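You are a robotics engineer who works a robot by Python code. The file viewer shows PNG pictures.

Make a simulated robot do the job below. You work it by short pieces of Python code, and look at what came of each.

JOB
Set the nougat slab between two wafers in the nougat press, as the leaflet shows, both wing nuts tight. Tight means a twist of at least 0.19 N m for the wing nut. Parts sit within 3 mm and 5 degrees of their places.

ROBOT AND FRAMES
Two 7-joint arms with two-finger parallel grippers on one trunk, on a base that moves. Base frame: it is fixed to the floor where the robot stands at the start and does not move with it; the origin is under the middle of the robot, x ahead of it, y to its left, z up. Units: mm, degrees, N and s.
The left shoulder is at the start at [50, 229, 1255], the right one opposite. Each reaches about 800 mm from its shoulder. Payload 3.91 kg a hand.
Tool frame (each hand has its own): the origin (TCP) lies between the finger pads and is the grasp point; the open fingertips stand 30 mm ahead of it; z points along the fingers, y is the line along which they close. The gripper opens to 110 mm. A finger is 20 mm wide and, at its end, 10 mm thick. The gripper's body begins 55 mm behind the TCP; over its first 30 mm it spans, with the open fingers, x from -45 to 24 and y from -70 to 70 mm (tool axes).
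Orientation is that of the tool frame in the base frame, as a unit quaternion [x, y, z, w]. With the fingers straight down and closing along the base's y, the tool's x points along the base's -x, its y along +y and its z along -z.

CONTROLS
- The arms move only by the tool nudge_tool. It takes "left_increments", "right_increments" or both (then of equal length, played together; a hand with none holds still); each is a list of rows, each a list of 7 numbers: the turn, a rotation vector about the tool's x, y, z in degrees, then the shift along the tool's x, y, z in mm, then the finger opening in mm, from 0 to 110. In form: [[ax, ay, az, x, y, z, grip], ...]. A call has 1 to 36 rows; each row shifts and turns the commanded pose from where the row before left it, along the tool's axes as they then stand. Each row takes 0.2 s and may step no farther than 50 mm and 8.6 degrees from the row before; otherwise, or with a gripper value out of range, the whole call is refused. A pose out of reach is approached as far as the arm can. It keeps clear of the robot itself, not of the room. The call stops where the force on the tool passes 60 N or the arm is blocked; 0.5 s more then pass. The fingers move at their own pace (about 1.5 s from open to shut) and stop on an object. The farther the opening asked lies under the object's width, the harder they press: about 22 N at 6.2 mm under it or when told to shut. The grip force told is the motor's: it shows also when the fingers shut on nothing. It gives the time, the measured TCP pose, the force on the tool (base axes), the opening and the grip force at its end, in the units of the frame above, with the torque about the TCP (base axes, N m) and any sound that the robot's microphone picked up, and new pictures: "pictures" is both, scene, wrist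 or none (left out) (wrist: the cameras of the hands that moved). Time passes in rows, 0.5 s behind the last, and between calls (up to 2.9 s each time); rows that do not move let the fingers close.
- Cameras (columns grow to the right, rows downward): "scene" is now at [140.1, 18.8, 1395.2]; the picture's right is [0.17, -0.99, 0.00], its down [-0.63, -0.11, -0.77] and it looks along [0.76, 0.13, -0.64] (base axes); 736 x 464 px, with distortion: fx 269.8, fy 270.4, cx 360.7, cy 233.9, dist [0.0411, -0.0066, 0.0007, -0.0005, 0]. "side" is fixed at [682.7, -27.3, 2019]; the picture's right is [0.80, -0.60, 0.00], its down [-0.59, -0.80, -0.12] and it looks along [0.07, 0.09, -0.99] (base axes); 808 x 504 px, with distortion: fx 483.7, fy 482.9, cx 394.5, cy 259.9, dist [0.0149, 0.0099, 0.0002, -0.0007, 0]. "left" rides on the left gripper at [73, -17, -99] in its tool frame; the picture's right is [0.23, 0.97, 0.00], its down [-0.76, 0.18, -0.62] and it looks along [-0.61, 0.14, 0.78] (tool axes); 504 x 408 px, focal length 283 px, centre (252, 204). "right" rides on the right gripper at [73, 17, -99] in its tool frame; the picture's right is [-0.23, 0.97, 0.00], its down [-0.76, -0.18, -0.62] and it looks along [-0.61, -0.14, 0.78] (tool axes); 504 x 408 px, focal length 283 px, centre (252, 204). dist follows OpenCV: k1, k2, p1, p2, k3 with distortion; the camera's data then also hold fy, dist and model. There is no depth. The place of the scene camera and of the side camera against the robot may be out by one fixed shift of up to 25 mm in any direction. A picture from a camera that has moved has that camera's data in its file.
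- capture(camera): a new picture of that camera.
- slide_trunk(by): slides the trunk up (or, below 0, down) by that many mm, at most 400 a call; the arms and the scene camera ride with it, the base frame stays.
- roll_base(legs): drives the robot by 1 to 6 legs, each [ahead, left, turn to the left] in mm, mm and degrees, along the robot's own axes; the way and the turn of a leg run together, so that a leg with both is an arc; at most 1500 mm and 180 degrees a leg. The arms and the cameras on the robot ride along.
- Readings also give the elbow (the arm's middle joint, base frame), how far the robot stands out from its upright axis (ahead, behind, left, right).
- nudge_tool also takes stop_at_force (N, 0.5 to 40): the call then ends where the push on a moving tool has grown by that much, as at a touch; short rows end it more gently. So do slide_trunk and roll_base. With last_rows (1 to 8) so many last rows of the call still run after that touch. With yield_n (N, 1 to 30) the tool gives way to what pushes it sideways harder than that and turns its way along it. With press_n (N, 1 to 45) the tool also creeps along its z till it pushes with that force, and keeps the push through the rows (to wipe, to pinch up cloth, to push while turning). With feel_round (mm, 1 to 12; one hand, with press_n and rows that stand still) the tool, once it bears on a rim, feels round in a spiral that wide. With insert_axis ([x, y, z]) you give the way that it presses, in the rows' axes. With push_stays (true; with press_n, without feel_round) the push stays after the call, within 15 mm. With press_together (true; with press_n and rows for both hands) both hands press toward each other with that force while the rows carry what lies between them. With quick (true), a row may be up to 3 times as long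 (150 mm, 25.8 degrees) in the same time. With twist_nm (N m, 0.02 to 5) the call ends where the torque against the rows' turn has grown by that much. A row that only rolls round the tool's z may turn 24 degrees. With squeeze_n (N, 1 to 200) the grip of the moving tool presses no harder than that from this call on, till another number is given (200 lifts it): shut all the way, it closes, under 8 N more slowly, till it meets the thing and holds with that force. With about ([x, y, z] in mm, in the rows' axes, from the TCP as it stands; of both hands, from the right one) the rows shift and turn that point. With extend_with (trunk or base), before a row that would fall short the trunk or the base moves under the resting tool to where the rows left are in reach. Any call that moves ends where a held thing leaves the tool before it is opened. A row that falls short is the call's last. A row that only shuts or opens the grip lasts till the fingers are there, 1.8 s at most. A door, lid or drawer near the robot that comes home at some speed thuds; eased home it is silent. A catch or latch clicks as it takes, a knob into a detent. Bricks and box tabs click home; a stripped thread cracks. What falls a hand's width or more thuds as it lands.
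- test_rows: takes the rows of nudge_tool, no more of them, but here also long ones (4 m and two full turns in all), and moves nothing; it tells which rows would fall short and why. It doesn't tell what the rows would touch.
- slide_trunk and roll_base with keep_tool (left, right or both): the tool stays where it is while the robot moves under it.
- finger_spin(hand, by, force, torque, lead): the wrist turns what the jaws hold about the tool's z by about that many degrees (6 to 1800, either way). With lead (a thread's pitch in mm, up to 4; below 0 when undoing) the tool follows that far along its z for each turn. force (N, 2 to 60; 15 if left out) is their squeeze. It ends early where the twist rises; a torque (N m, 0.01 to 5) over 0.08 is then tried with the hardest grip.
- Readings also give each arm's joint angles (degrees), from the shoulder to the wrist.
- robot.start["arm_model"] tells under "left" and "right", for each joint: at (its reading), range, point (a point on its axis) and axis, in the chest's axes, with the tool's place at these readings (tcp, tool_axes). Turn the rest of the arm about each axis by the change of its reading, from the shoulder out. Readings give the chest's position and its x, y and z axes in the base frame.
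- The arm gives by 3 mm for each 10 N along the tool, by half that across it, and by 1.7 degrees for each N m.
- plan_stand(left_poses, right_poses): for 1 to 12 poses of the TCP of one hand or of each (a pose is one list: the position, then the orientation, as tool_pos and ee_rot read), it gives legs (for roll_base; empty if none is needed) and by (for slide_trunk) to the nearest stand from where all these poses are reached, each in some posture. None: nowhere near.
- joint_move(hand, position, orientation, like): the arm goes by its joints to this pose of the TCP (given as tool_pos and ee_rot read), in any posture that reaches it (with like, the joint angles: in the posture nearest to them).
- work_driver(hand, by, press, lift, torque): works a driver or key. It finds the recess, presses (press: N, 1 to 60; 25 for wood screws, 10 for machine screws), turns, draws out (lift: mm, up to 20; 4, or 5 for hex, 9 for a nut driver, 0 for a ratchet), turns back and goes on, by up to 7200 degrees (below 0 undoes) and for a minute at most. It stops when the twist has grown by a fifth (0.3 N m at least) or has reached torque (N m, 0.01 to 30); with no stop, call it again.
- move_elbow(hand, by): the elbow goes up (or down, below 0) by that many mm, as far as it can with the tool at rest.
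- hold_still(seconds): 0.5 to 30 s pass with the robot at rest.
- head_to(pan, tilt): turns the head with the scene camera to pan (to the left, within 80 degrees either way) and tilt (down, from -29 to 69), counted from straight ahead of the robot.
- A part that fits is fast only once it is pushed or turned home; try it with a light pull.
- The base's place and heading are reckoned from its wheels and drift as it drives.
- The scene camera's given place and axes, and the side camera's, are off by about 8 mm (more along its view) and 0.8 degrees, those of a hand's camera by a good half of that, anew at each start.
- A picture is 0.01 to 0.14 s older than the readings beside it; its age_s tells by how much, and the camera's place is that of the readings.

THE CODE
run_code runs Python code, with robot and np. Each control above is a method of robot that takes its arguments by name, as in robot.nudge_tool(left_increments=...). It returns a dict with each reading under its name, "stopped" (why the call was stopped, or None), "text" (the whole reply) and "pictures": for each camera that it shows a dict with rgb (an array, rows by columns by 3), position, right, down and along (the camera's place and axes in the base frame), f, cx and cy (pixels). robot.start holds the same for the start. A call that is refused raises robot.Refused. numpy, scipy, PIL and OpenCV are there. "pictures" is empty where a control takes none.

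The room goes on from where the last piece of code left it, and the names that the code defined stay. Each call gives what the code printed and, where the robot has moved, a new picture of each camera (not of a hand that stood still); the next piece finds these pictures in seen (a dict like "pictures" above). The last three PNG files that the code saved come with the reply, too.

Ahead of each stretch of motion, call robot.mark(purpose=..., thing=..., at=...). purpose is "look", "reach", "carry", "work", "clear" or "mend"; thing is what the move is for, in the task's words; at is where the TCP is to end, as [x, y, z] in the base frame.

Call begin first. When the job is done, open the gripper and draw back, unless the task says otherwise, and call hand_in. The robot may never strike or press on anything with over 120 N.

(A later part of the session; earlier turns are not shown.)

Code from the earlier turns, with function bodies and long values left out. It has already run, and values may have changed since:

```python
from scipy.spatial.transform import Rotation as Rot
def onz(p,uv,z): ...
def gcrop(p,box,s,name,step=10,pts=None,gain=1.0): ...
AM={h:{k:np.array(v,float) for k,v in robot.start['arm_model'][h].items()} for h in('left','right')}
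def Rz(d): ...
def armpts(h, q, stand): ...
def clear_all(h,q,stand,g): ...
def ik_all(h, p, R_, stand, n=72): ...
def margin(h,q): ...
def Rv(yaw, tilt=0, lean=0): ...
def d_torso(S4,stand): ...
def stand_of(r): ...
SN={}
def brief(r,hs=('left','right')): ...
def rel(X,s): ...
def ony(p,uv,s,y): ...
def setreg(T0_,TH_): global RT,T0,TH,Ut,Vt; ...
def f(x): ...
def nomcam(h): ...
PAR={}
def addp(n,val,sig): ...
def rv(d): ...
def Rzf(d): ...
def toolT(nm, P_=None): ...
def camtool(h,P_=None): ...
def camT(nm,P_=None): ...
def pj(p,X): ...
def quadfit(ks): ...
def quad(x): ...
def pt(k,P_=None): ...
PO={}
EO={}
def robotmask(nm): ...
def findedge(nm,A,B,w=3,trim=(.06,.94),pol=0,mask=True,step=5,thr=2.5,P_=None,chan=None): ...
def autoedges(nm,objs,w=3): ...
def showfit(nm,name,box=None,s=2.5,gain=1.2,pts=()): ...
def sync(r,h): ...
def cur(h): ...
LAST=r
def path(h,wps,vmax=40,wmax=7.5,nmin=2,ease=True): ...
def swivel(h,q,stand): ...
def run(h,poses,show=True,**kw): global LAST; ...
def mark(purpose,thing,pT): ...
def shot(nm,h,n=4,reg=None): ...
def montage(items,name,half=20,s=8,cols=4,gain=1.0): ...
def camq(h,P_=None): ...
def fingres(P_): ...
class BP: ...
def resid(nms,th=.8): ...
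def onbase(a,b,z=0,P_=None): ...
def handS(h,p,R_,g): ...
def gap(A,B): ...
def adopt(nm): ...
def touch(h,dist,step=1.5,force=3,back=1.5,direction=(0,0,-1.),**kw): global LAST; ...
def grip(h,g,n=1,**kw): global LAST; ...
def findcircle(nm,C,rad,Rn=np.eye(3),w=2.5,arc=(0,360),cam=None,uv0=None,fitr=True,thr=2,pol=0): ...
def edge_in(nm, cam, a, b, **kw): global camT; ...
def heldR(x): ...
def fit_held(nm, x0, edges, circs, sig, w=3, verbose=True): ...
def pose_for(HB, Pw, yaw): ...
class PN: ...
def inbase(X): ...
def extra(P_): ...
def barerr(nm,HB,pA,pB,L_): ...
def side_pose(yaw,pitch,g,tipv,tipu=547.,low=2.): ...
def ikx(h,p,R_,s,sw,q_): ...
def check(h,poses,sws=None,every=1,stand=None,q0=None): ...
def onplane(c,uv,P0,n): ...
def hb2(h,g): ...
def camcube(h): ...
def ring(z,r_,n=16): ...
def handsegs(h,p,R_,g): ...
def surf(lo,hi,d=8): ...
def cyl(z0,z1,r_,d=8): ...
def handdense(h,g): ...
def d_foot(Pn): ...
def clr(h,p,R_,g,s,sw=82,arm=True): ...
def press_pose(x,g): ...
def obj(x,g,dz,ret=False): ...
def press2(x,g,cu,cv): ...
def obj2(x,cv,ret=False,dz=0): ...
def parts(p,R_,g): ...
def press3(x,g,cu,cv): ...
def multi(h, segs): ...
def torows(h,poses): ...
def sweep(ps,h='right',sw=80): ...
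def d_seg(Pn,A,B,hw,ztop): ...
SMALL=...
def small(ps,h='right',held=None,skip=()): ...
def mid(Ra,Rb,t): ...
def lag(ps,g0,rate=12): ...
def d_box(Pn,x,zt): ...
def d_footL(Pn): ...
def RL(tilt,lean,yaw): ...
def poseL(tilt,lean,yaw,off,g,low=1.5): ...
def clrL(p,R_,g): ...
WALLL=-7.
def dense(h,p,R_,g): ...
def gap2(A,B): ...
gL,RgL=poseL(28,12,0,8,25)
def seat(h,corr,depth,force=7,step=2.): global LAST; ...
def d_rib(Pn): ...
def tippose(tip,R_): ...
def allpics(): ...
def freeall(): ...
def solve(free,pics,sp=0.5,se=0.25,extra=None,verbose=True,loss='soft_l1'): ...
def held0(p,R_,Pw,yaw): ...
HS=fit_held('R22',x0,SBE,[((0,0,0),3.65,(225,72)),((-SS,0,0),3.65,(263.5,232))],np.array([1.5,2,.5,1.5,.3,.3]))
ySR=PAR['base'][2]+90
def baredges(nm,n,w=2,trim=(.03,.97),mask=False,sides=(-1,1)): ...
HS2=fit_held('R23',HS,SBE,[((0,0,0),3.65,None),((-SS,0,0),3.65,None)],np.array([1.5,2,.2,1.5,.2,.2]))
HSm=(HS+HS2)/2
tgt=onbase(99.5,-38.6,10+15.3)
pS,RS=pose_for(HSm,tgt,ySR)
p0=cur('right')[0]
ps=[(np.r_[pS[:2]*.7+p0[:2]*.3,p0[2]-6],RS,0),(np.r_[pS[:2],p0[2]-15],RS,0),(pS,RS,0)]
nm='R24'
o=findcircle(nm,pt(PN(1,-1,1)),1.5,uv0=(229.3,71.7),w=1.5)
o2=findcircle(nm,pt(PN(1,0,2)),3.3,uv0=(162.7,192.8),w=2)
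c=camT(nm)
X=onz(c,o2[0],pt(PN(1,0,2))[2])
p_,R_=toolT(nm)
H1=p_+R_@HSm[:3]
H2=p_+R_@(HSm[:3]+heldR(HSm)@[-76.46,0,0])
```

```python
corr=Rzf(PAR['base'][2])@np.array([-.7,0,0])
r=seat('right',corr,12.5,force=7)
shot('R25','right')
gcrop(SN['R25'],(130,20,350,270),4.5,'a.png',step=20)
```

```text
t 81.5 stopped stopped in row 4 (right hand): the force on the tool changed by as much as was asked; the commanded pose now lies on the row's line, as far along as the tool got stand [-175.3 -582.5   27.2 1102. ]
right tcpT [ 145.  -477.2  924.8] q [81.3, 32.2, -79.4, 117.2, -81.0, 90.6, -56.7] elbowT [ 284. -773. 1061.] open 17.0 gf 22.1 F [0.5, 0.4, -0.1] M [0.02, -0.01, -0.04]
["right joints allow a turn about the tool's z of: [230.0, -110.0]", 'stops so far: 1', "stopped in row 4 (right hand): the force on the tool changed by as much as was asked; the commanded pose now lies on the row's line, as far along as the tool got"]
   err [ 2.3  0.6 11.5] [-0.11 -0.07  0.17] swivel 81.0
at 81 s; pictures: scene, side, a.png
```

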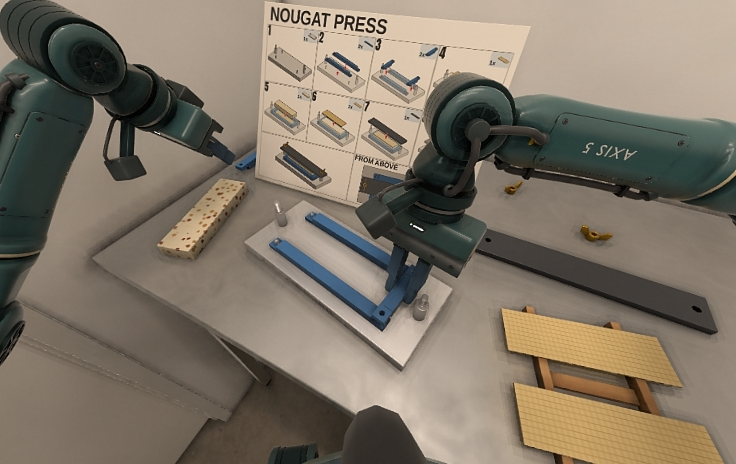

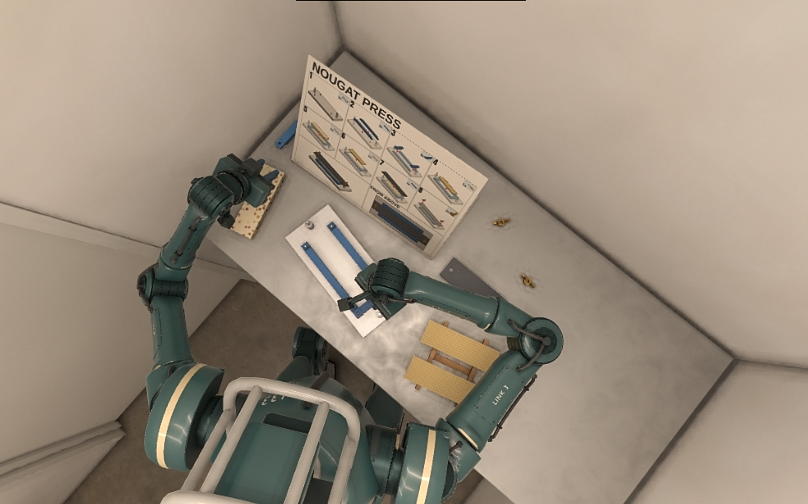

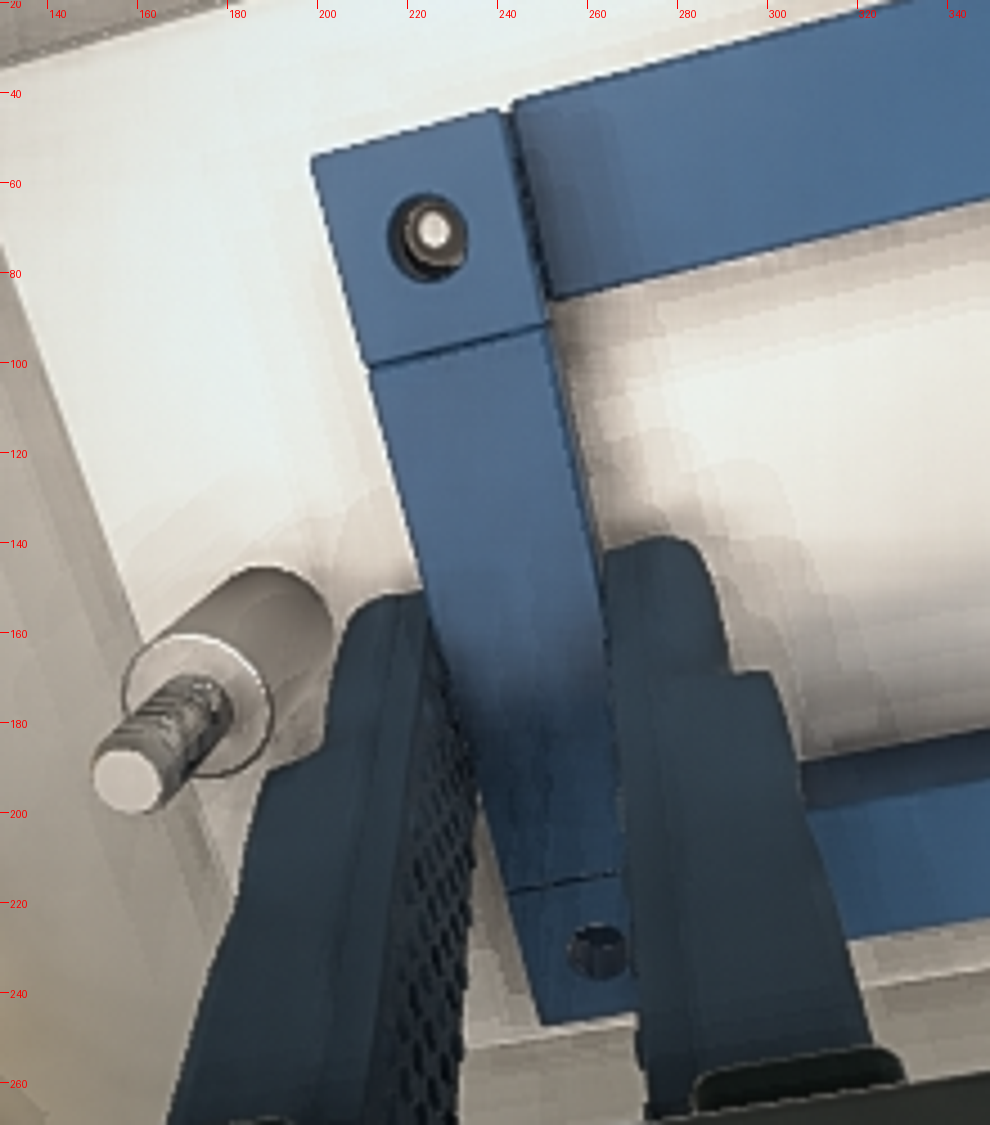

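```python
nm='R25'
o=findcircle(nm,pt(PN(1,-1,1)),1.5,uv0=(225.8,70.3),w=1.5);print(o)
o2=findcircle(nm,pt(PN(1,0,2)),3.,uv0=(157.5,192.8),w=2);print(o2)
PO[nm]={PN(1,-1,1):o[0],PN(1,0,2):o2[0]}
EO[nm]=autoedges(nm,['base'],4)+baredges(nm,'b1p',3,mask=True)+baredges(nm,'b2p',3,mask=True)
so=solve(['n_'+nm],[nm],verbose=['n_'+nm]);resid([nm],.1)
barerr(nm,HSm,PN(1,-1,1),PN(1,1,1),76.46)
c=camT(nm);X=onz(c,o[0],pt(PN(1,-1,1))[2]);print('pin by ray',inbase(X));X=onz(c,o2[0],pt(PN(1,0,2))[2]);print('stud by ray',inbase(X))
p_,R_=toolT(nm);H1=p_+R_@HSm[:3];print('hole px',pj(c,H1),findcircle(nm,H1,3.6,uv0=(224,72.3)))
H2=p_+R_@(HSm[:3]+heldR(HSm)@[-76.46,0,0]);print('far hole px',pj(c,H2),findcircle(nm,H2,3.6,uv0=(262,231)), 'far pin px',pj(c,pt(PN(1,1,1))))
print(LAST['text'])
gcrop(SN[nm],(235,205,290,260),16,'a.png',step=5,gain=2.5)
shot('S_a','scene');gcrop(SN['S_a'],(360,250,450,345),10,'b.png',step=10,gain=1.3)
```

```text
((np.float64(226.04), np.float64(70.68)), np.float64(1.44), 0.05, 48)
((np.float64(157.79), np.float64(193.23)), np.float64(2.99), 0.1, 48)
cost 30.0 n 111
n_R25 [-0.79 -0.87  0.8  -0.04  0.02 -0.02] +- [0.07 0.16 0.14 0.07 0.06 0.04]
R25 {PN(1, -1, 1): [1.2, 0.9], PN(1, 0, 2): [2.3, -0.6]} [0.15, 0.08, 0.04, 0.02, -1.38, 0.18]
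near hole - pin [-0.02  0.53  9.01] far hole - pin [-0.29  0.52  9.08]
pin by ray [ 99.42 -38.7   15.2 ]
stud by ray [133.26   0.08  48.8 ]
hole px [[224.59  72.68]] ((np.float64(224.57), np.float64(72.66)), np.float64(3.79), 0.05, 48)
far hole px [[262.49 231.24]] ((np.float64(262.44), np.float64(231.57)), np.float64(3.55), 0.22, 46) far pin px [[262.18 222.2 ]]
time: 81.5
left_tool_pos: [606.9, 415.1, 976.0]
left_ee_rot: [-0.133, 0.947, 0.106, 0.272]
left_wrist_force: [-0.2, -0.2, -0.3]
left_torque: [-0.03, 0.03, -0.01]
left_opening: 28.5
left_finger_force: 0.0
left_joint angles: [47.7, 35.3, -23.3, 106.5, 45.2, -100.0, 6.3]
left_elbow: [280.9, 333.2, 940.4]
right_tool_pos: [648.5, 49.9, 924.8]
right_ee_rot: [-0.033, 0.991, -0.006, -0.131]
right_wrist_force: [0.5, 0.4, -0.1]
right_torque: [0.02, -0.01, -0.04]
right_opening: 17.0
right_finger_force: 22.1
right_joint angles: [81.3, 32.2, -79.4, 117.2, -81.0, 90.6, -56.7]
right_elbow: [859.0, -199.6, 1061.1]
right joints allow a turn about the tool's z of: [230.0, -110.0]
trunk travel left (down, up): [-322.0, 181.0]
robot x, y, heading: [368.7, -133.0, 42.1]
stands out: [580.0, 295.0, 474.0, 439.0]
chest position: [366.2, -134.6, 1102.0]
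chest axes: [[0.7414, 0.671, 0.0], [-0.671, 0.7414, 0.0], [0.0, 0.0, 1.0]]
head pan, tilt: [0.0, 48.1]
stops so far: 1
stopped in row 4 (right hand): the force on the tool changed by as much as was asked; the commanded pose now lies on the row's line, as far along as the tool got
at 81 s; pictures: a.png, b.png
```

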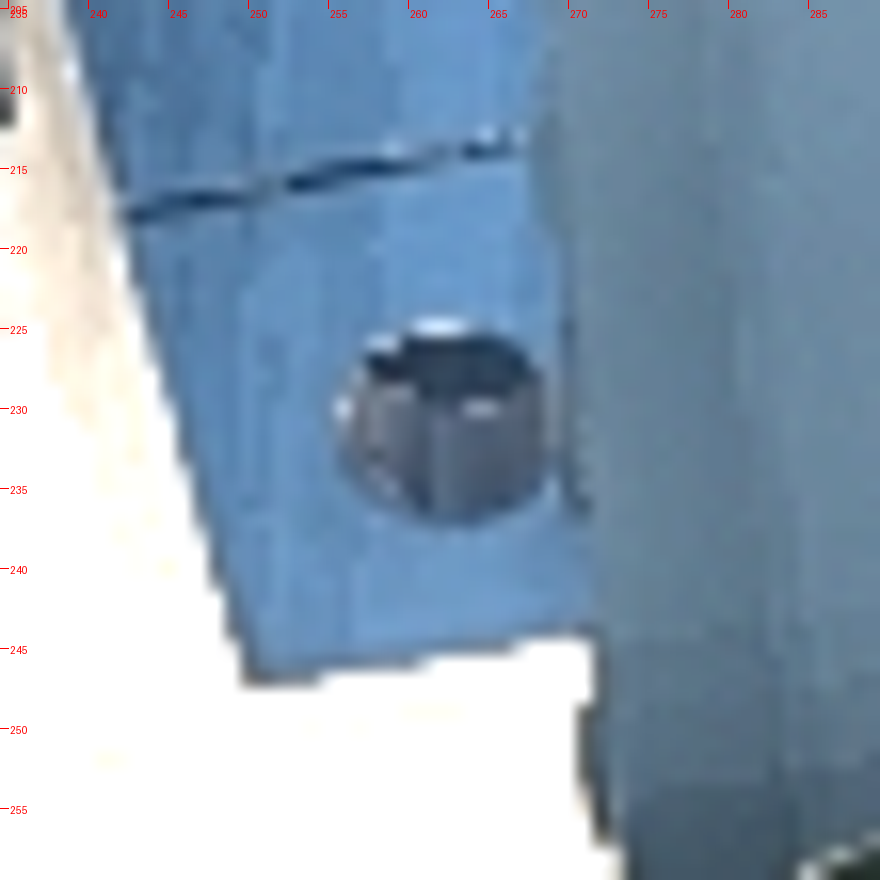

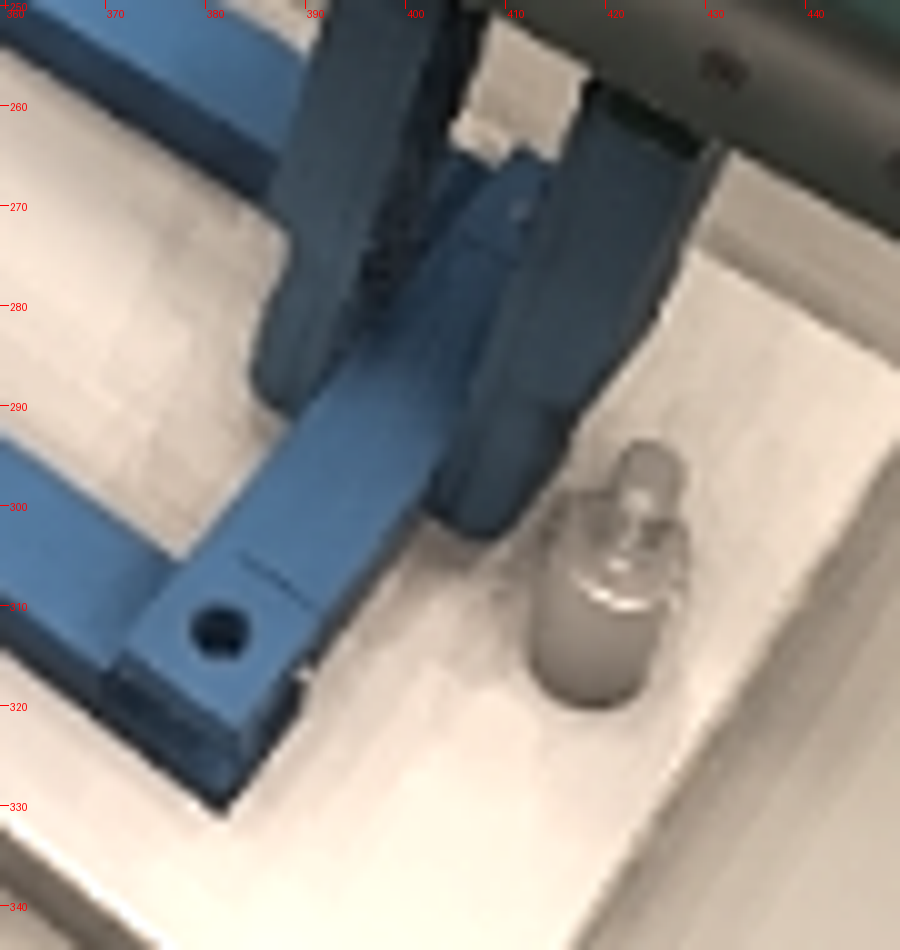

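```python
def meas(nm,A,B,w=3,pol=0):
    c=camT(nm);e=edge_in(nm,c,A,B,w=w,mask=False,trim=(0,1),step=2)
    if not e: return None
    X=np.array([inbase(onz(c,u,A[2])) for u in e[3]]);return X.mean(0).round(2),X.std(0).round(2),len(X)
for nm in ['R23','R24','R25']:
    p_,R_=toolT(nm);zt_=inbase(p_+R_@HSm[:3])[2];H=inbase(p_+R_@HSm[:3]);print(nm,'hole',H)
    print(' shoulder near long',meas(nm,onbase(89.6,-45,15.3),onbase(89.6,-32,15.3),1.5))
    print(' near long outer',meas(nm,onbase(85,-47.4,15.3),onbase(40,-47.4,15.3)),'inner',meas(nm,onbase(85,-29.6,15.3),onbase(40,-29.6,15.3)))
    print(' far long inner top',meas(nm,onbase(55,29.4,15.3),onbase(0,29.4,15.3)),'outer',meas(nm,onbase(55,47,15.3),onbase(0,47,15.3)))
    print(' short inner',meas(nm,onbase(H[0]-8.8,H[1]+12,zt_),onbase(H[0]-8.8,H[1]+28,zt_),2),'outer',meas(nm,onbase(H[0]+8.8,H[1]-6,zt_),onbase(H[0]+8.8,H[1]+28,zt_),2))
    print(' short end',meas(nm,onbase(H[0]-7,H[1]-8.8,zt_),onbase(H[0]+7,H[1]-8.8,zt_),2))
    c=camT(nm);print(' line',[inbase(onz(c,u,zt_+PAR['base'][5])).round(2) for u in[(215,100.6),(247,92.3),(245,217.4),(263,214.1)]])
gcrop(SN['R25'],(195,35,275,115),12,'a.png',step=5,gain=1.3)
```

```text
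R23 hole [ 97.96 -40.32  46.55]
 shoulder near long None
 near long outer (array([ 62.48, -47.84,  15.3 ]), array([13.31,  0.03,  0.  ]), 41) inner (array([ 62.97, -29.72,  15.3 ]), array([13.05,  0.03,  0.  ]), 40)
 far long inner top (array([26.67, 29.8 , 15.3 ]), array([15.67,  0.08,  0.  ]), 47) outer (array([26.41, 47.62, 15.3 ]), array([16.48,  0.06,  0.  ]), 43)
 short inner None outer (array([106.87, -29.9 ,  46.55]), array([ 0.03, 10.11,  0.  ]), 37)
 short end (array([ 97.72, -49.22,  46.55]), array([4.13, 0.02, 0.  ]), 17)
 line [array([104.85, -30.73,  46.55]), array([ 90.65, -30.92,  46.55]), array([105.23,  26.5 ,  46.55]), array([95.88, 26.46, 46.55])]
R24 hole [100.36 -38.53  25.86]
 shoulder near long (array([ 89.42, -38.84,  15.3 ]), array([0.04, 3.86, 0.  ]), 16)
 near long outer (array([ 62.89, -47.75,  15.3 ]), array([13.04,  0.03,  0.  ]), 50) inner (array([ 62.84, -29.66,  15.3 ]), array([13.05,  0.04,  0.  ]), 50)
 far long inner top (array([27.86, 29.84, 15.3 ]), array([15.97,  0.06,  0.  ]), 50) outer (array([27.84, 47.65, 15.3 ]), array([15.98,  0.06,  0.  ]), 50)
 short inner (array([ 91.95, -19.  ,  25.86]), array([0.05, 4.74, 0.  ]), 18) outer (array([109.2 , -28.07,  25.86]), array([ 0.07, 10.17,  0.  ]), 37)
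 short end (array([100.12, -47.45,  25.86]), array([4.13, 0.03, 0.  ]), 17)
 line [array([107.18, -28.89,  25.86]), array([ 92.97, -29.19,  25.86]), array([107.17,  28.4 ,  25.86]), array([97.81, 28.29, 25.86])]
R25 hole [ 98.98 -37.71  24.21]
 shoulder near long (array([ 89.3 , -39.79,  15.3 ]), array([0.04, 3.28, 0.  ]), 14)
 near long outer (array([ 62.9 , -47.81,  15.3 ]), array([13.04,  0.03,  0.  ]), 50) inner (array([ 62.85, -29.71,  15.3 ]), array([13.05,  0.04,  0.  ]), 50)
 far long inner top (array([27.86, 29.8 , 15.3 ]), array([15.97,  0.06,  0.  ]), 50) outer (array([27.84, 47.65, 15.3 ]), array([15.98,  0.07,  0.  ]), 50)
 short inner (array([ 90.57, -17.83,  24.21]), array([0.04, 4.84, 0.  ]), 19) outer (array([107.84, -27.24,  24.21]), array([ 0.07, 10.17,  0.  ]), 37)
 short end (array([ 98.74, -46.62,  24.21]), array([4.13, 0.03, 0.  ]), 17)
 line [array([105.81, -28.07,  24.21]), array([ 91.6 , -28.36,  24.21]), array([105.84,  29.24,  24.21]), array([96.48, 29.13, 24.21])]
at 81 s; pictures: a.png
```

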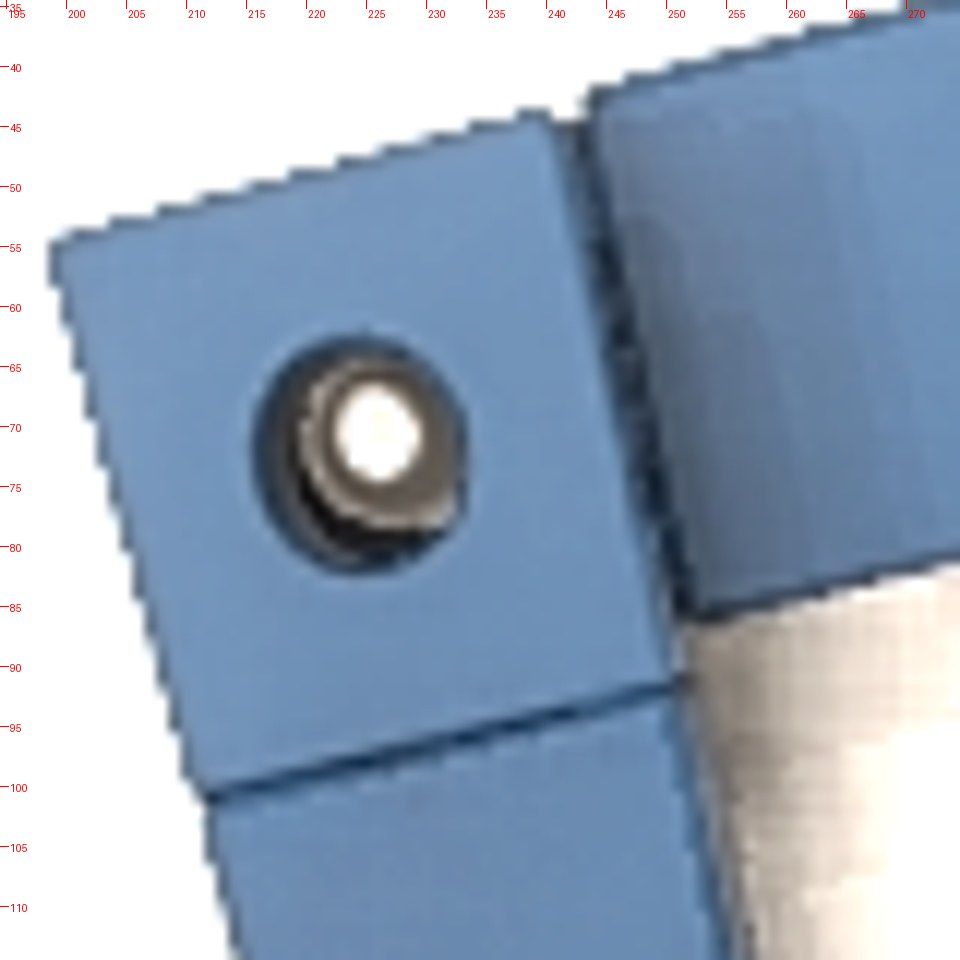

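```python
corr=Rzf(PAR['base'][2])@np.array([.35,-1.0,0])
p,R_=cur('right')
ps=[(p+corr+[0,0,.3],R_,0),(p+corr+[0,0,0],R_,0)]+[(p+corr+[0,0,-z],R_,0) for z in (1.5,3,5,7,9,10.5)]
r=run('right',ps,stop_at_force=11)
shot('R26','right')
gcrop(SN['R26'],(130,20,350,270),4.5,'a.png',step=20)
```

```text
t 83.2 stopped None stand [-175.6 -582.8   27.2 1102.1]
right tcpT [ 143.3 -480.2  916.6] q [80.4, 32.4, -80.0, 117.4, -82.1, 89.8, -56.9] elbowT [ 282. -770. 1061.] open 17.0 gf 22.2 F [0.7, -0.5, 5.5] M [-0.04, 0.09, -0.01]
["right joints allow a turn about the tool's z of: [230.0, -110.0]", 'stops so far: 1']
   err [-0.7 -2.8  2.3] [ 0.03  0.11 -0.  ] swivel 81.0
at 83 s; pictures: scene, right, side, a.png
```

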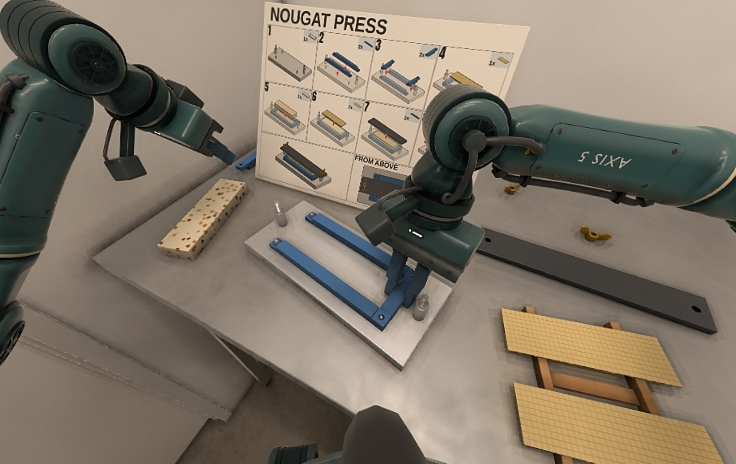

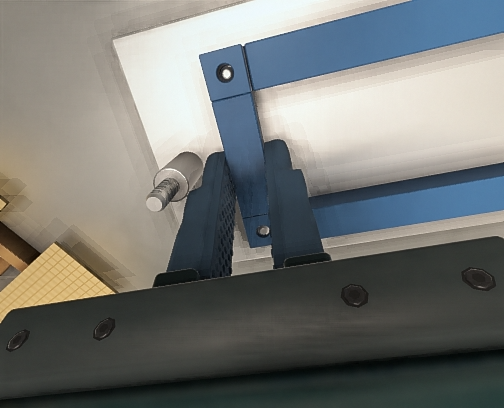

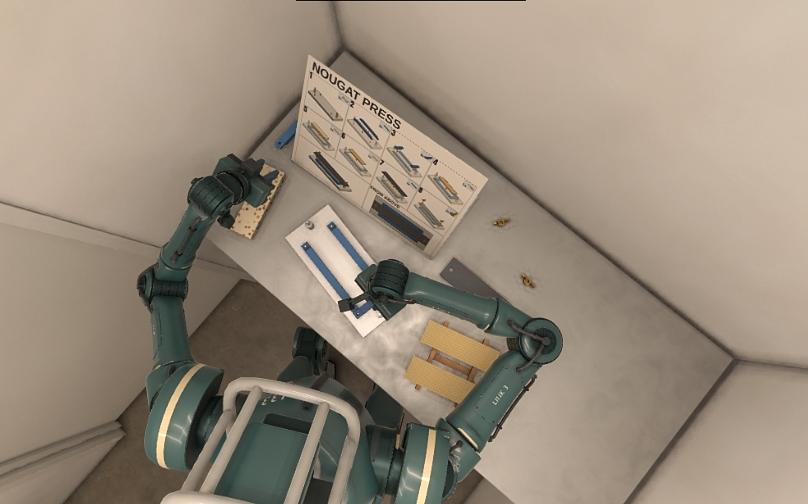

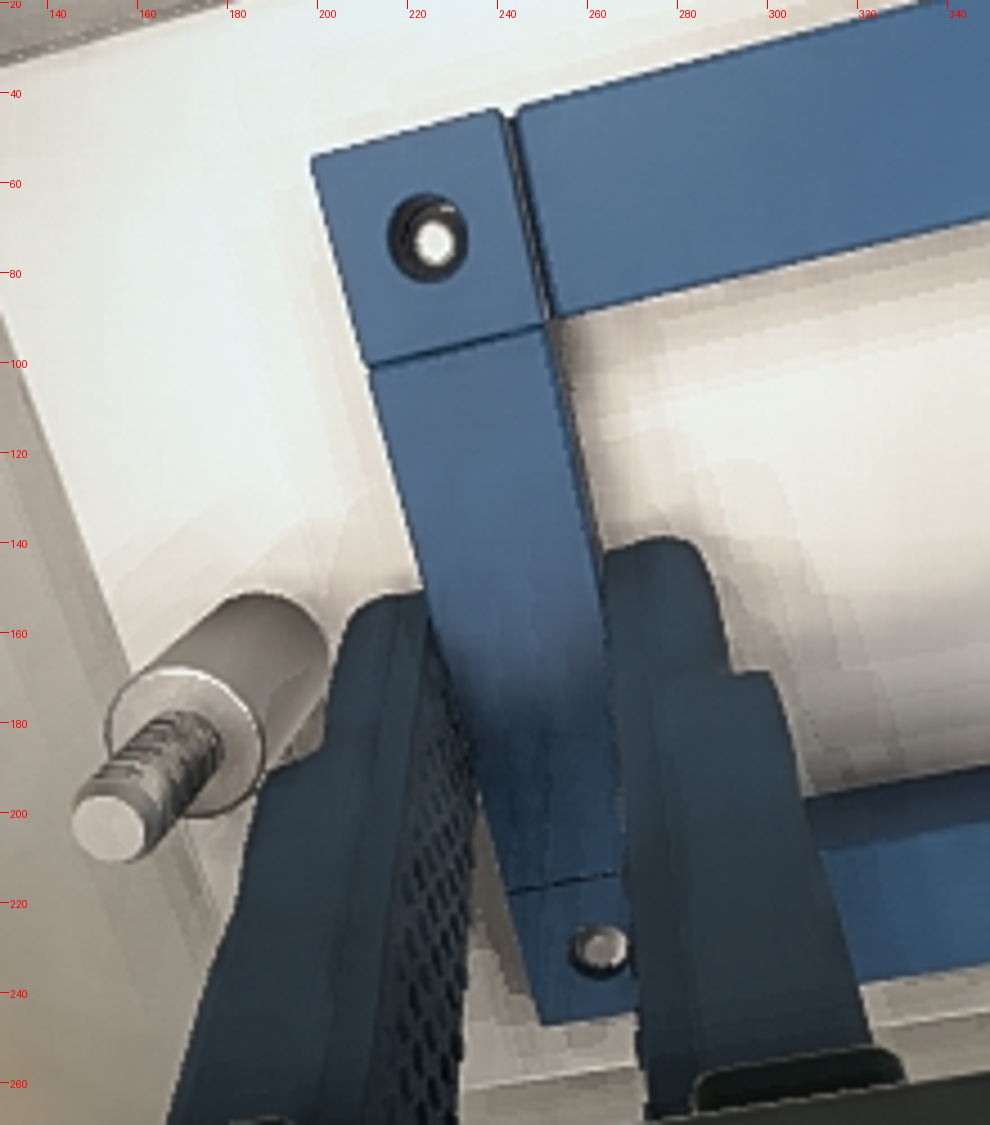

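```python
nm='R26'
print(SMALL.keys(), WALLL, gL, stand_of(LAST))
```

```text
dict_keys(['nutA', 'nutAh', 'nutB', 'nutBh', 'sR', 'plate', 'studL', 'studR']) -7.0 [298.73 -60.39 896.08] (np.float64(-175.60627911788524), np.float64(-582.777578509222), np.float64(27.17149724824857), np.float64(1102.1))
at 83 s; pictures: none, as the robot has not moved
```

```python
SA=stand_of(LAST);SB=(-232,-645,20,1102)
yb=PAR['base'][2]
print('yb',yb,'plate',PAR['plate'],'noug',PAR['noug'],'wF',PAR['wF'],'wN',PAR['wN'])
def rep(h,name,p,R_,s,sws,g=28,q0=None):
    out=[]
    q0=np.array(LAST[h+'_joint angles']) if q0 is None else q0
    D=ik_all(h,p,R_,s)[1]
    for sw in sws:
        q=ikx(h,p,R_,s,sw,q0)
        if q is None: out.append('none');continue
        c=clear_all(h,q,s,g)['arm'];S4=armpts(h,q,s)[2];mg=margin(h,q)
        out.append('sw%d q%s m%d/j%d wall%d leaf%d tab%d torso%d'%(sw,q.round().astype(int).tolist(),mg.min(),mg.argmin()+1,c['left'],c['leaf'],c['table'],d_torso(S4[4:],s)))
    print(name,'D',int(D));[print('    ',o) for o in out]
RLp=Rz(-11.3)@RgL
for s in (SA,SB):
    print('STAND',np.round(s))
    rep('left','barL',gL,RgL,s,(30,45,60,80))
    rep('left','placeL',onbase(-99,0,15)-RLp[:,2]*25,RLp,s,(30,45,60,80))
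```

```text
yb -101.44486809691332 plate [ 312.85 -700.82  -89.9   294.54   53.78  869.12] noug [ 142.08 -112.09   14.4   175.17   53.31  883.14] wF [ 186.24 -696.22  -74.62  177.1    55.06  876.24] wN [  99.37 -719.94  -74.62  177.01   55.01  876.49]
STAND [-176. -583.   27. 1102.]
barL D 517
     sw30 q[54, 21, -26, 72, 31, -86, -14] m29/j6 wall59 leaf136 tab37 torso143
     sw45 q[59, 28, -40, 72, 42, -81, -7] m34/j6 wall49 leaf138 tab66 torso162
     sw60 q[66, 33, -55, 72, 52, -75, -1] m40/j6 wall27 leaf140 tab99 torso177
     sw80 q[78, 38, -77, 72, 65, -65, 5] m49/j6 wall10 leaf143 tab145 torso189
placeL D 305
     sw30 q[34, 19, -32, 128, 29, -114, 7] m0/j6 wall117 leaf271 tab45 torso111
     sw45 q[43, 29, -42, 128, 39, -107, 19] m8/j6 wall65 leaf274 tab63 torso149
     sw60 q[54, 38, -55, 128, 47, -98, 29] m16/j4 wall25 leaf276 tab95 torso172
     sw80 q[75, 45, -78, 128, 55, -84, 39] m16/j4 wall-4 leaf280 tab157 torso175
STAND [-232 -645   20 1102]
barL D 571
     sw30 q[63, 26, -25, 49, 35, -76, -23] m38/j6 wall65 leaf138 tab77 torso164
     sw45 q[67, 31, -40, 49, 46, -72, -18] m42/j6 wall63 leaf140 tab97 torso174
     sw60 q[72, 35, -55, 49, 57, -68, -14] m47/j6 wall61 leaf141 tab119 torso182
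     sw80 q[80, 38, -77, 49, 72, -61, -10] m47/j4 wall60 leaf143 tab151 torso189
placeL D 346
     sw30 q[34, 26, -19, 118, 32, -108, -1] m6/j6 wall156 leaf275 tab68 torso134
     sw45 q[40, 37, -31, 118, 42, -101, 9] m14/j6 wall108 leaf278 tab96 torso168
     sw60 q[50, 47, -45, 118, 50, -91, 18] m23/j6 wall72 leaf281 tab128 torso194
     sw80 q[72, 55, -73, 118, 59, -78, 28] m25/j4 wall44 leaf285 tab171 torso214
at 83 s; pictures: none, as the robot has not moved
```

```python
def move_pose(p,R_,s_from,s_to):
    dR=Rz(s_to[2]-s_from[2]);o0=np.array([s_from[0],s_from[1],0]);o1=np.array([s_to[0],s_to[1],0])
    return o1+dR@(p-o0),dR@R_
wF=PAR['wF'];wN=PAR['wN']
for nme,w in(('wF',wF),('wN',wN)):
    rep('right',nme,np.array([w[0],w[1],902.]),Rv(w[2]),SB,(60,80,100),66)
rep('right','base',onbase(0,0,45),Rv(yb),SB,(60,80,100),66)
rep('right','plate',np.array([313,-701,891.]),Rv(-90),SB,(60,80,100),66)
rep('left','noug',np.array([142,-112,905.]),Rv(14.4),SB,(30,45,60,80),66)
rep('left','noug place',onbase(0,0,50),Rv(yb),SB,(30,45,60,80),66)
rep('left','noug place2',onbase(0,0,50),Rv(yb+180),SB,(30,45,60,80),66)
hF=np.array([wF[0],wF[1],955.]);RF=Rv(wF[2])
pA,RA=move_pose(hF,RF,SB,SA);print(pA)
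p0,R0=cur('right')
ps=path('right',[(p0+[0,0,30],R0,22),(p0+[0,0,62],R0,22),(p0+[35,-45,75],mid(R0,RA,.45) if False else Rot.from_rotvec(Rot.from_matrix(RA@R0.T).as_rotvec()*.45).as_matrix()@R0,66),(pA,RA,66)],vmax=30,wmax=7.5)
for q in ps: print(q[0].round(),q[2])
check('right',ps);small(lag(ps,22),skip=('sR',))
```

```text
wF D 327
     sw60 q[52, 44, -48, 123, -106, 115, -20] m0/j6 wall682 leaf263 tab42 torso189
     sw80 q[74, 52, -73, 123, -96, 99, -17] m16/j6 wall684 leaf266 tab122 torso209
     sw100 q[101, 52, -104, 123, -88, 82, -16] m21/j4 wall684 leaf269 tab199 torso211
wN D 240
     sw60 q[46, 47, -46, 141, -102, 117, -5] m-2/j6 wall705 leaf328 tab30 torso139
     sw80 q[71, 56, -72, 141, -95, 99, -2] m2/j4 wall708 leaf332 tab118 torso142
     sw100 q[103, 56, -106, 141, -90, 81, -1] m2/j4 wall708 leaf336 tab200 torso142
base D 531
     sw60 q[75, -12, -66, 67, -115, 108, 13] m7/j6 wall366 leaf195 tab105 torso83
     sw80 q[85, -9, -80, 67, -98, 98, 16] m14/j2 wall367 leaf202 tab152 torso95
     sw100 q[96, -8, -95, 67, -83, 87, 16] m14/j2 wall367 leaf215 tab197 torso95
plate D 443
     sw60 q[59, 40, -50, 94, -113, 110, -28] m5/j6 wall684 leaf204 tab60 torso186
     sw80 q[76, 47, -74, 94, -99, 96, -24] m18/j6 wall686 leaf207 tab124 torso202
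     sw100 q[96, 47, -102, 94, -87, 82, -23] m32/j6 wall686 leaf208 tab191 torso204
noug D 504
     sw30 q[52, 33, -16, 76, 39, -121, 1] m-6/j6 wall78 leaf210 tab79 torso170
     sw45 q[56, 41, -31, 76, 54, -114, 8] m0/j6 wall75 leaf213 tab112 torso188
     sw60 q[64, 48, -47, 76, 67, -107, 13] m8/j6 wall62 leaf215 tab143 torso201
     sw80 q[79, 53, -74, 76, 82, -95, 16] m19/j6 wall47 leaf219 tab178 torso212
noug place D 416
     sw30 q[51, 12, -32, 102, 47, -134, -71] m-19/j6 wall202 leaf223 tab11 torso116
     sw45 q[58, 21, -44, 102, 62, -125, -62] m-9/j6 wall158 leaf225 tab44 torso145
     sw60 q[67, 28, -57, 102, 73, -114, -57] m0/j6 wall124 leaf227 tab87 torso167
     sw80 q[83, 34, -78, 102, 86, -100, -54] m15/j6 wall100 leaf231 tab155 torso183
noug place2 D 416
     sw30 q[51, 12, -32, 102, 47, -134, 109] m-19/j6 wall202 leaf223 tab11 torso116
     sw45 q[58, 21, -44, 102, 62, -125, 118] m-9/j6 wall158 leaf225 tab44 torso145
     sw60 q[67, 28, -57, 102, 73, -114, 123] m0/j6 wall124 leaf227 tab87 torso167
     sw80 q[83, 34, -78, 102, 86, -100, 126] m15/j6 wall100 leaf231 tab155 torso183
[ 245.75 -581.38  955.  ]
[ 144. -477.  925.] 22
[ 144. -477.  949.] 22
[ 144. -478.  977.] 66
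[ 151. -486.  984.] 66
[ 163. -503.  988.] 66
[ 178. -521.  989.] 66
[ 192. -535.  987.] 66
[ 208. -550.  981.] 66
[ 225. -565.  970.] 66
[ 239. -576.  960.] 66
[ 246. -581.  955.] 66
 sw 81.0 rows 11 margin (13, 6) D 357 qend [ 83.  52. -73. 122. -88. 102. -15.] {'fing.table': (34, 0)}
small {'studR': (0, 0)}
at 83 s; pictures: none, as the robot has not moved
```

```python
def rep(h,name,p,R_,s,sws,g=28,q0=None):
    out=[]
    q0=np.array(LAST[h+'_joint angles']) if q0 is None else q0
    D=ik_all(h,p,R_,s)[1]
    for sw in sws:
        q=ikx(h,p,R_,s,sw,q0)
        if q is None: out.append('none');continue
        c=clear_all(h,q,s,g)['arm'];S4=armpts(h,q,s)[2];mg=margin(h,q)
        out.append('sw%d q%s m%d/j%d wall%d leaf%d tab%d torso%d'%(sw,q.round().astype(int).tolist(),mg.min(),mg.argmin()+1,c[h],c['leaf'],c['table'],d_torso(S4[4:],s)))
    print(name,'D',int(D),' | '.join(out))
print(AM['right']['range'])
for s in [(-245,-650,17,1102),(-250,-640,18,1102),(-240,-635,16,1102)]:
    print('STAND',s)
    rep('right','wN',np.array([wN[0],wN[1],902.]),Rv(wN[2]),s,(81,),66)
    rep('right','base',onbase(0,0,45),Rv(yb),s,(81,),66)
    rep('right','nutB',np.array([406,-722,892.]),Rv(-90),s,(81,),66)
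    rep('left','barL',gL,RgL,s,(45,80))
    rep('left','placeL',onbase(-99,0,15)-RLp[:,2]*25,RLp,s,(45,80))
    rep('left','noug',np.array([142,-112,905.]),Rv(14.4,15),s,(45,80),66)
    rep('left','noug place2',onbase(0,0,50),Rv(yb+180,15),s,(45,80),66)
    rep('left','noug place',onbase(0,0,50),Rv(yb,15),s,(45,80),66)
```

```text
[[ -66.  170.]
 [ -23.  147.]
 [-147.  147.]
 [   2.  144.]
 [-164.  164.]
 [-115.  115.]
 [-172.  172.]]
STAND (-245, -650, 17, 1102)
wN D 266 sw81 q[74, 52, -76, 136, -95, 98, -6] m8/j4 wall110 leaf334 tab123 torso154
base D 552 sw81 q[86, -14, -81, 58, -98, 97, 10] m8/j2 wall285 leaf216 tab158 torso81
nutB D 552 sw81 q[82, 31, -78, 58, -100, 93, -47] m21/j6 wall215 leaf199 tab140 torso179
barL D 573 sw45 q[67, 33, -39, 48, 47, -72, -19] m43/j6 wall63 leaf140 tab99 torso179 | sw80 q[80, 40, -76, 48, 73, -61, -12] m45/j4 wall61 leaf143 tab151 torso193
placeL D 348 sw45 q[38, 39, -27, 118, 42, -100, 9] m14/j6 wall111 leaf278 tab97 torso172 | sw80 q[71, 59, -71, 118, 59, -77, 27] m25/j4 wall48 leaf285 tab171 torso218
noug D 462 sw45 q[44, 48, -20, 89, 53, -103, 10] m12/j6 wall79 leaf250 tab120 torso195 | sw80 q[72, 64, -68, 89, 77, -81, 20] m33/j6 wall39 leaf257 tab179 torso225
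noug place2 D 405 sw45 q[57, 19, -45, 104, 45, -133, 115] m-17/j6 wall181 leaf231 tab33 torso140 | sw80 q[82, 32, -78, 104, 74, -109, 130] m5/j6 wall121 leaf237 tab146 torso180
noug place D 433 sw45 q[57, 28, -39, 97, 76, -117, -64] m-2/j6 wall142 leaf213 tab56 torso160 | sw80 q[82, 41, -77, 97, 98, -92, -62] m23/j6 wall89 leaf219 tab160 torso195
STAND (-250, -640, 18, 1102)
wN D 261 sw81 q[73, 55, -74, 137, -95, 98, -8] m7/j4 wall109 leaf334 tab123 torso159
base D 543 sw81 q[86, -11, -81, 62, -98, 97, 11] m12/j2 wall297 leaf215 tab156 torso90
nutB D 551 sw81 q[82, 34, -77, 59, -100, 93, -48] m21/j6 wall219 leaf199 tab140 torso183
barL D 576 sw45 q[68, 31, -40, 47, 46, -71, -18] m43/j6 wall63 leaf140 tab101 torso175 | sw80 q[80, 37, -77, 47, 72, -61, -11] m44/j4 wall61 leaf143 tab151 torso189
placeL D 354 sw45 q[41, 37, -31, 117, 42, -100, 10] m14/j6 wall106 leaf278 tab97 torso168 | sw80 q[72, 55, -73, 117, 59, -78, 28] m27/j4 wall42 leaf285 tab171 torso214
noug D 463 sw45 q[46, 46, -22, 89, 53, -103, 12] m12/j6 wall72 leaf250 tab121 torso192 | sw80 q[73, 62, -69, 89, 77, -82, 22] m33/j6 wall31 leaf257 tab179 torso222
noug place2 D 415 sw45 q[58, 16, -47, 102, 45, -132, 115] m-16/j6 wall180 leaf231 tab36 torso134 | sw80 q[83, 28, -79, 102, 74, -109, 130] m5/j6 wall121 leaf237 tab147 torso174
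noug place D 440 sw45 q[58, 25, -41, 95, 75, -117, -63] m-1/j6 wall140 leaf213 tab58 torso155 | sw80 q[82, 38, -77, 95, 98, -92, -62] m23/j6 wall87 leaf219 tab160 torso190
STAND (-240, -635, 16, 1102)
wN D 258 sw81 q[74, 54, -75, 137, -95, 98, -7] m6/j4 wall110 leaf334 tab123 torso152
base D 540 sw81 q[86, -12, -81, 63, -98, 97, 12] m10/j2 wall298 leaf213 tab156 torso86
nutB D 548 sw81 q[82, 32, -78, 60, -100, 93, -47] m21/j6 wall216 leaf199 tab140 torso181
barL D 557 sw45 q[63, 36, -36, 56, 45, -75, -15] m40/j6 wall61 leaf139 tab88 torso181 | sw80 q[78, 44, -75, 56, 70, -62, -6] m53/j6 wall58 leaf143 tab150 torso199
placeL D 335 sw45 q[37, 40, -27, 121, 42, -102, 11] m13/j6 wall98 leaf277 tab91 torso172 | sw80 q[70, 59, -71, 121, 58, -79, 30] m22/j4 wall33 leaf284 tab169 torso218
noug D 446 sw45 q[40, 48, -17, 94, 53, -104, 13] m10/j6 wall65 leaf250 tab116 torso195 | sw80 q[69, 67, -66, 94, 76, -82, 23] m32/j6 wall22 leaf257 tab178 torso227
noug place2 D 397 sw45 q[56, 19, -46, 106, 46, -134, 118] m-18/j6 wall172 leaf230 tab26 torso138 | sw80 q[82, 31, -78, 106, 75, -110, 134] m5/j6 wall111 leaf235 tab143 torso179
noug place D 422 sw45 q[56, 28, -39, 100, 76, -117, -60] m-2/j6 wall130 leaf212 tab47 torso160 | sw80 q[82, 42, -76, 100, 98, -91, -59] m23/j6 wall74 leaf218 tab156 torso196
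at 83 s; pictures: none, as the robot has not moved
```

```python
SB=(-245,-645,18,1102)
pA,RA=move_pose(hF+[0,0,5],RF,SB,SA);print(pA)
p0,R0=cur('right')
def slerpR(Ra,Rb,t): return Rot.from_rotvec(Rot.from_matrix(Rb@Ra.T).as_rotvec()*t).as_matrix()@Ra
ps=[(p0+[0,0,1.0],R0,22)]*2+path('right',[(p0+[0,0,35],R0,22),(p0+[0,0,66],R0,22),(p0+[20,-22,78],slerpR(R0,RA,.2),22),(p0+[55,-50,74],slerpR(R0,RA,.55),68),(pA,RA,68)],vmax=28,wmax=7.5)
for q in ps: print(q[0].round(),q[2])
check('right',ps);small(lag(ps,22),skip=('sR',));sweep(ps)
mark('clear','short bar',pA)
r=grip('right',22)
r=run('right',ps[2:])
```

```text
[ 258.28 -564.61  960.  ]
[ 144. -477.  915.] 22
[ 144. -477.  915.] 22
[ 144. -477.  924.] 22
[ 144. -477.  946.] 22
[ 144. -477.  978.] 22
[ 155. -490.  990.] 22
[ 171. -506.  992.] 68
[ 185. -517.  991.] 68
[ 200. -528.  988.] 68
[ 217. -540.  983.] 68
[ 236. -552.  973.] 68
[ 251. -561.  964.] 68
[ 258. -565.  960.] 68
 sw 81.0 rows 13 margin (12, 6) D 358 qend [ 84.  48. -74. 117. -88. 102. -19.] {'fing.table': (24, 0), 'fing.leaf': (44, 12)}
small {'studR': (0, 0)}
{'rib': (114, 12), 'wall': (253, 12), 'card': (73, 12), 'table': (99, 0), 'ftab': (21, 0), 'reach': (244, 4), 'forearm': (153, 0), 'elbowtab': (127, 0)}
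t 84.2 stopped None stand [-175.5 -582.6   27.2 1102. ]
right tcpT [ 143.2 -480.2  916.6] q [80.5, 32.3, -80.0, 117.5, -82.1, 89.9, -56.7] elbowT [ 282. -770. 1061.] open 22.1 gf 0.1 F [-0.1, 0.4, 0.5] M [0.01, -0.01, 0.02]
["right joints allow a turn about the tool's z of: [230.0, -110.0]", 'stops so far: 1']
t 86.8 stopped None stand [-175.5 -582.5   27.2 1098.1]
right tcpT [ 258.2 -566.3  959.8] q [91.2, 49.8, -81.3, 117.7, -84.8, 98.2, -18.9] elbowT [ 270. -863. 1107.] open 67.4 gf 0.0 F [0.5, 0.0, 0.3] M [-0.01, -0.02, 0.0]
["right joints allow a turn about the tool's z of: [190.0, -150.0]", 'stops so far: 1']
   err [-0.1 -1.7 -0.2] [-0.16 -0.01 -0.09] swivel 85.0
at 87 s; pictures: scene, right, side
```

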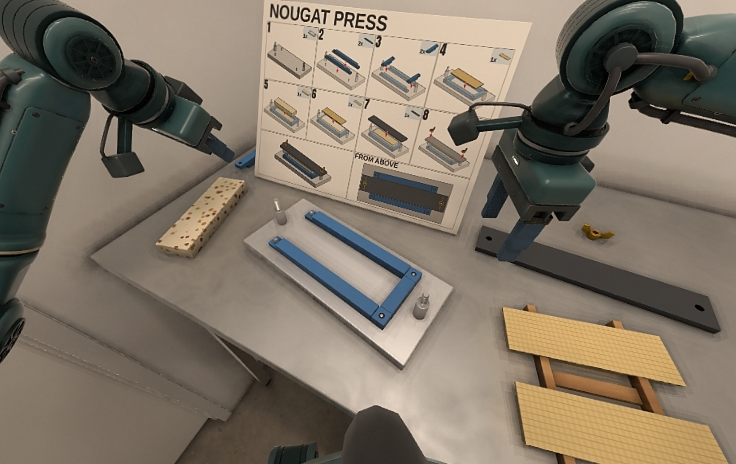

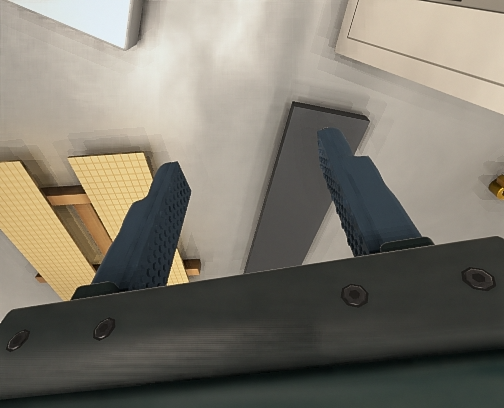

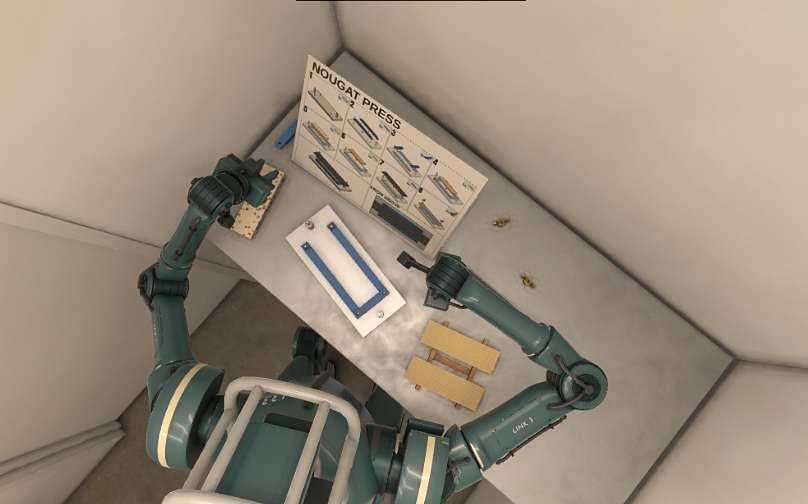

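```python
shot('R27','right');shot('S_b','scene',8);shot('L6','left')
gcrop(SN['S_b'],(255,0,535,240),5,'a.png',step=0,gain=1.1)
gcrop(SN['R27'],(0,130,220,310),6,'b.png',step=20,gain=1.1)
gcrop(SN['L6'],(0,0,504,408),2.5,'c.png',step=20,gain=1.1)
print([k for k in SN])
```

```text
['L0', 'R0', 'S0', 'C0', 'C1', 'R1', 'L1', 'C2', 'S1', 'R2', 'L2', 'C3', 'S2', 'R3', 'L3', 'C4', 'S3', 'R4', 'C5', 'R5', 'S4', 'C6', 'R6', 'R7', 'R8', 'C7', 'R9', 'C8', 'R10', 'C9', 'S5', 'R11', 'C10', 'S6', 'R12', 'C11', 'R13', 'S7', 'R14', 'S8', 'R15', 'C12', 'S9', 'R16', 'C13', 'R17', 'L4', 'L5', 'R18', 'C14', 'R19', 'C15', 'R20', 'C16', 'R21', 'C17', 'R22', 'R23', 'C18', 'R24', 'R25', 'S_a', 'R26', 'R27', 'S_b', 'L6']
at 87 s; pictures: a.png, b.png, c.png
```

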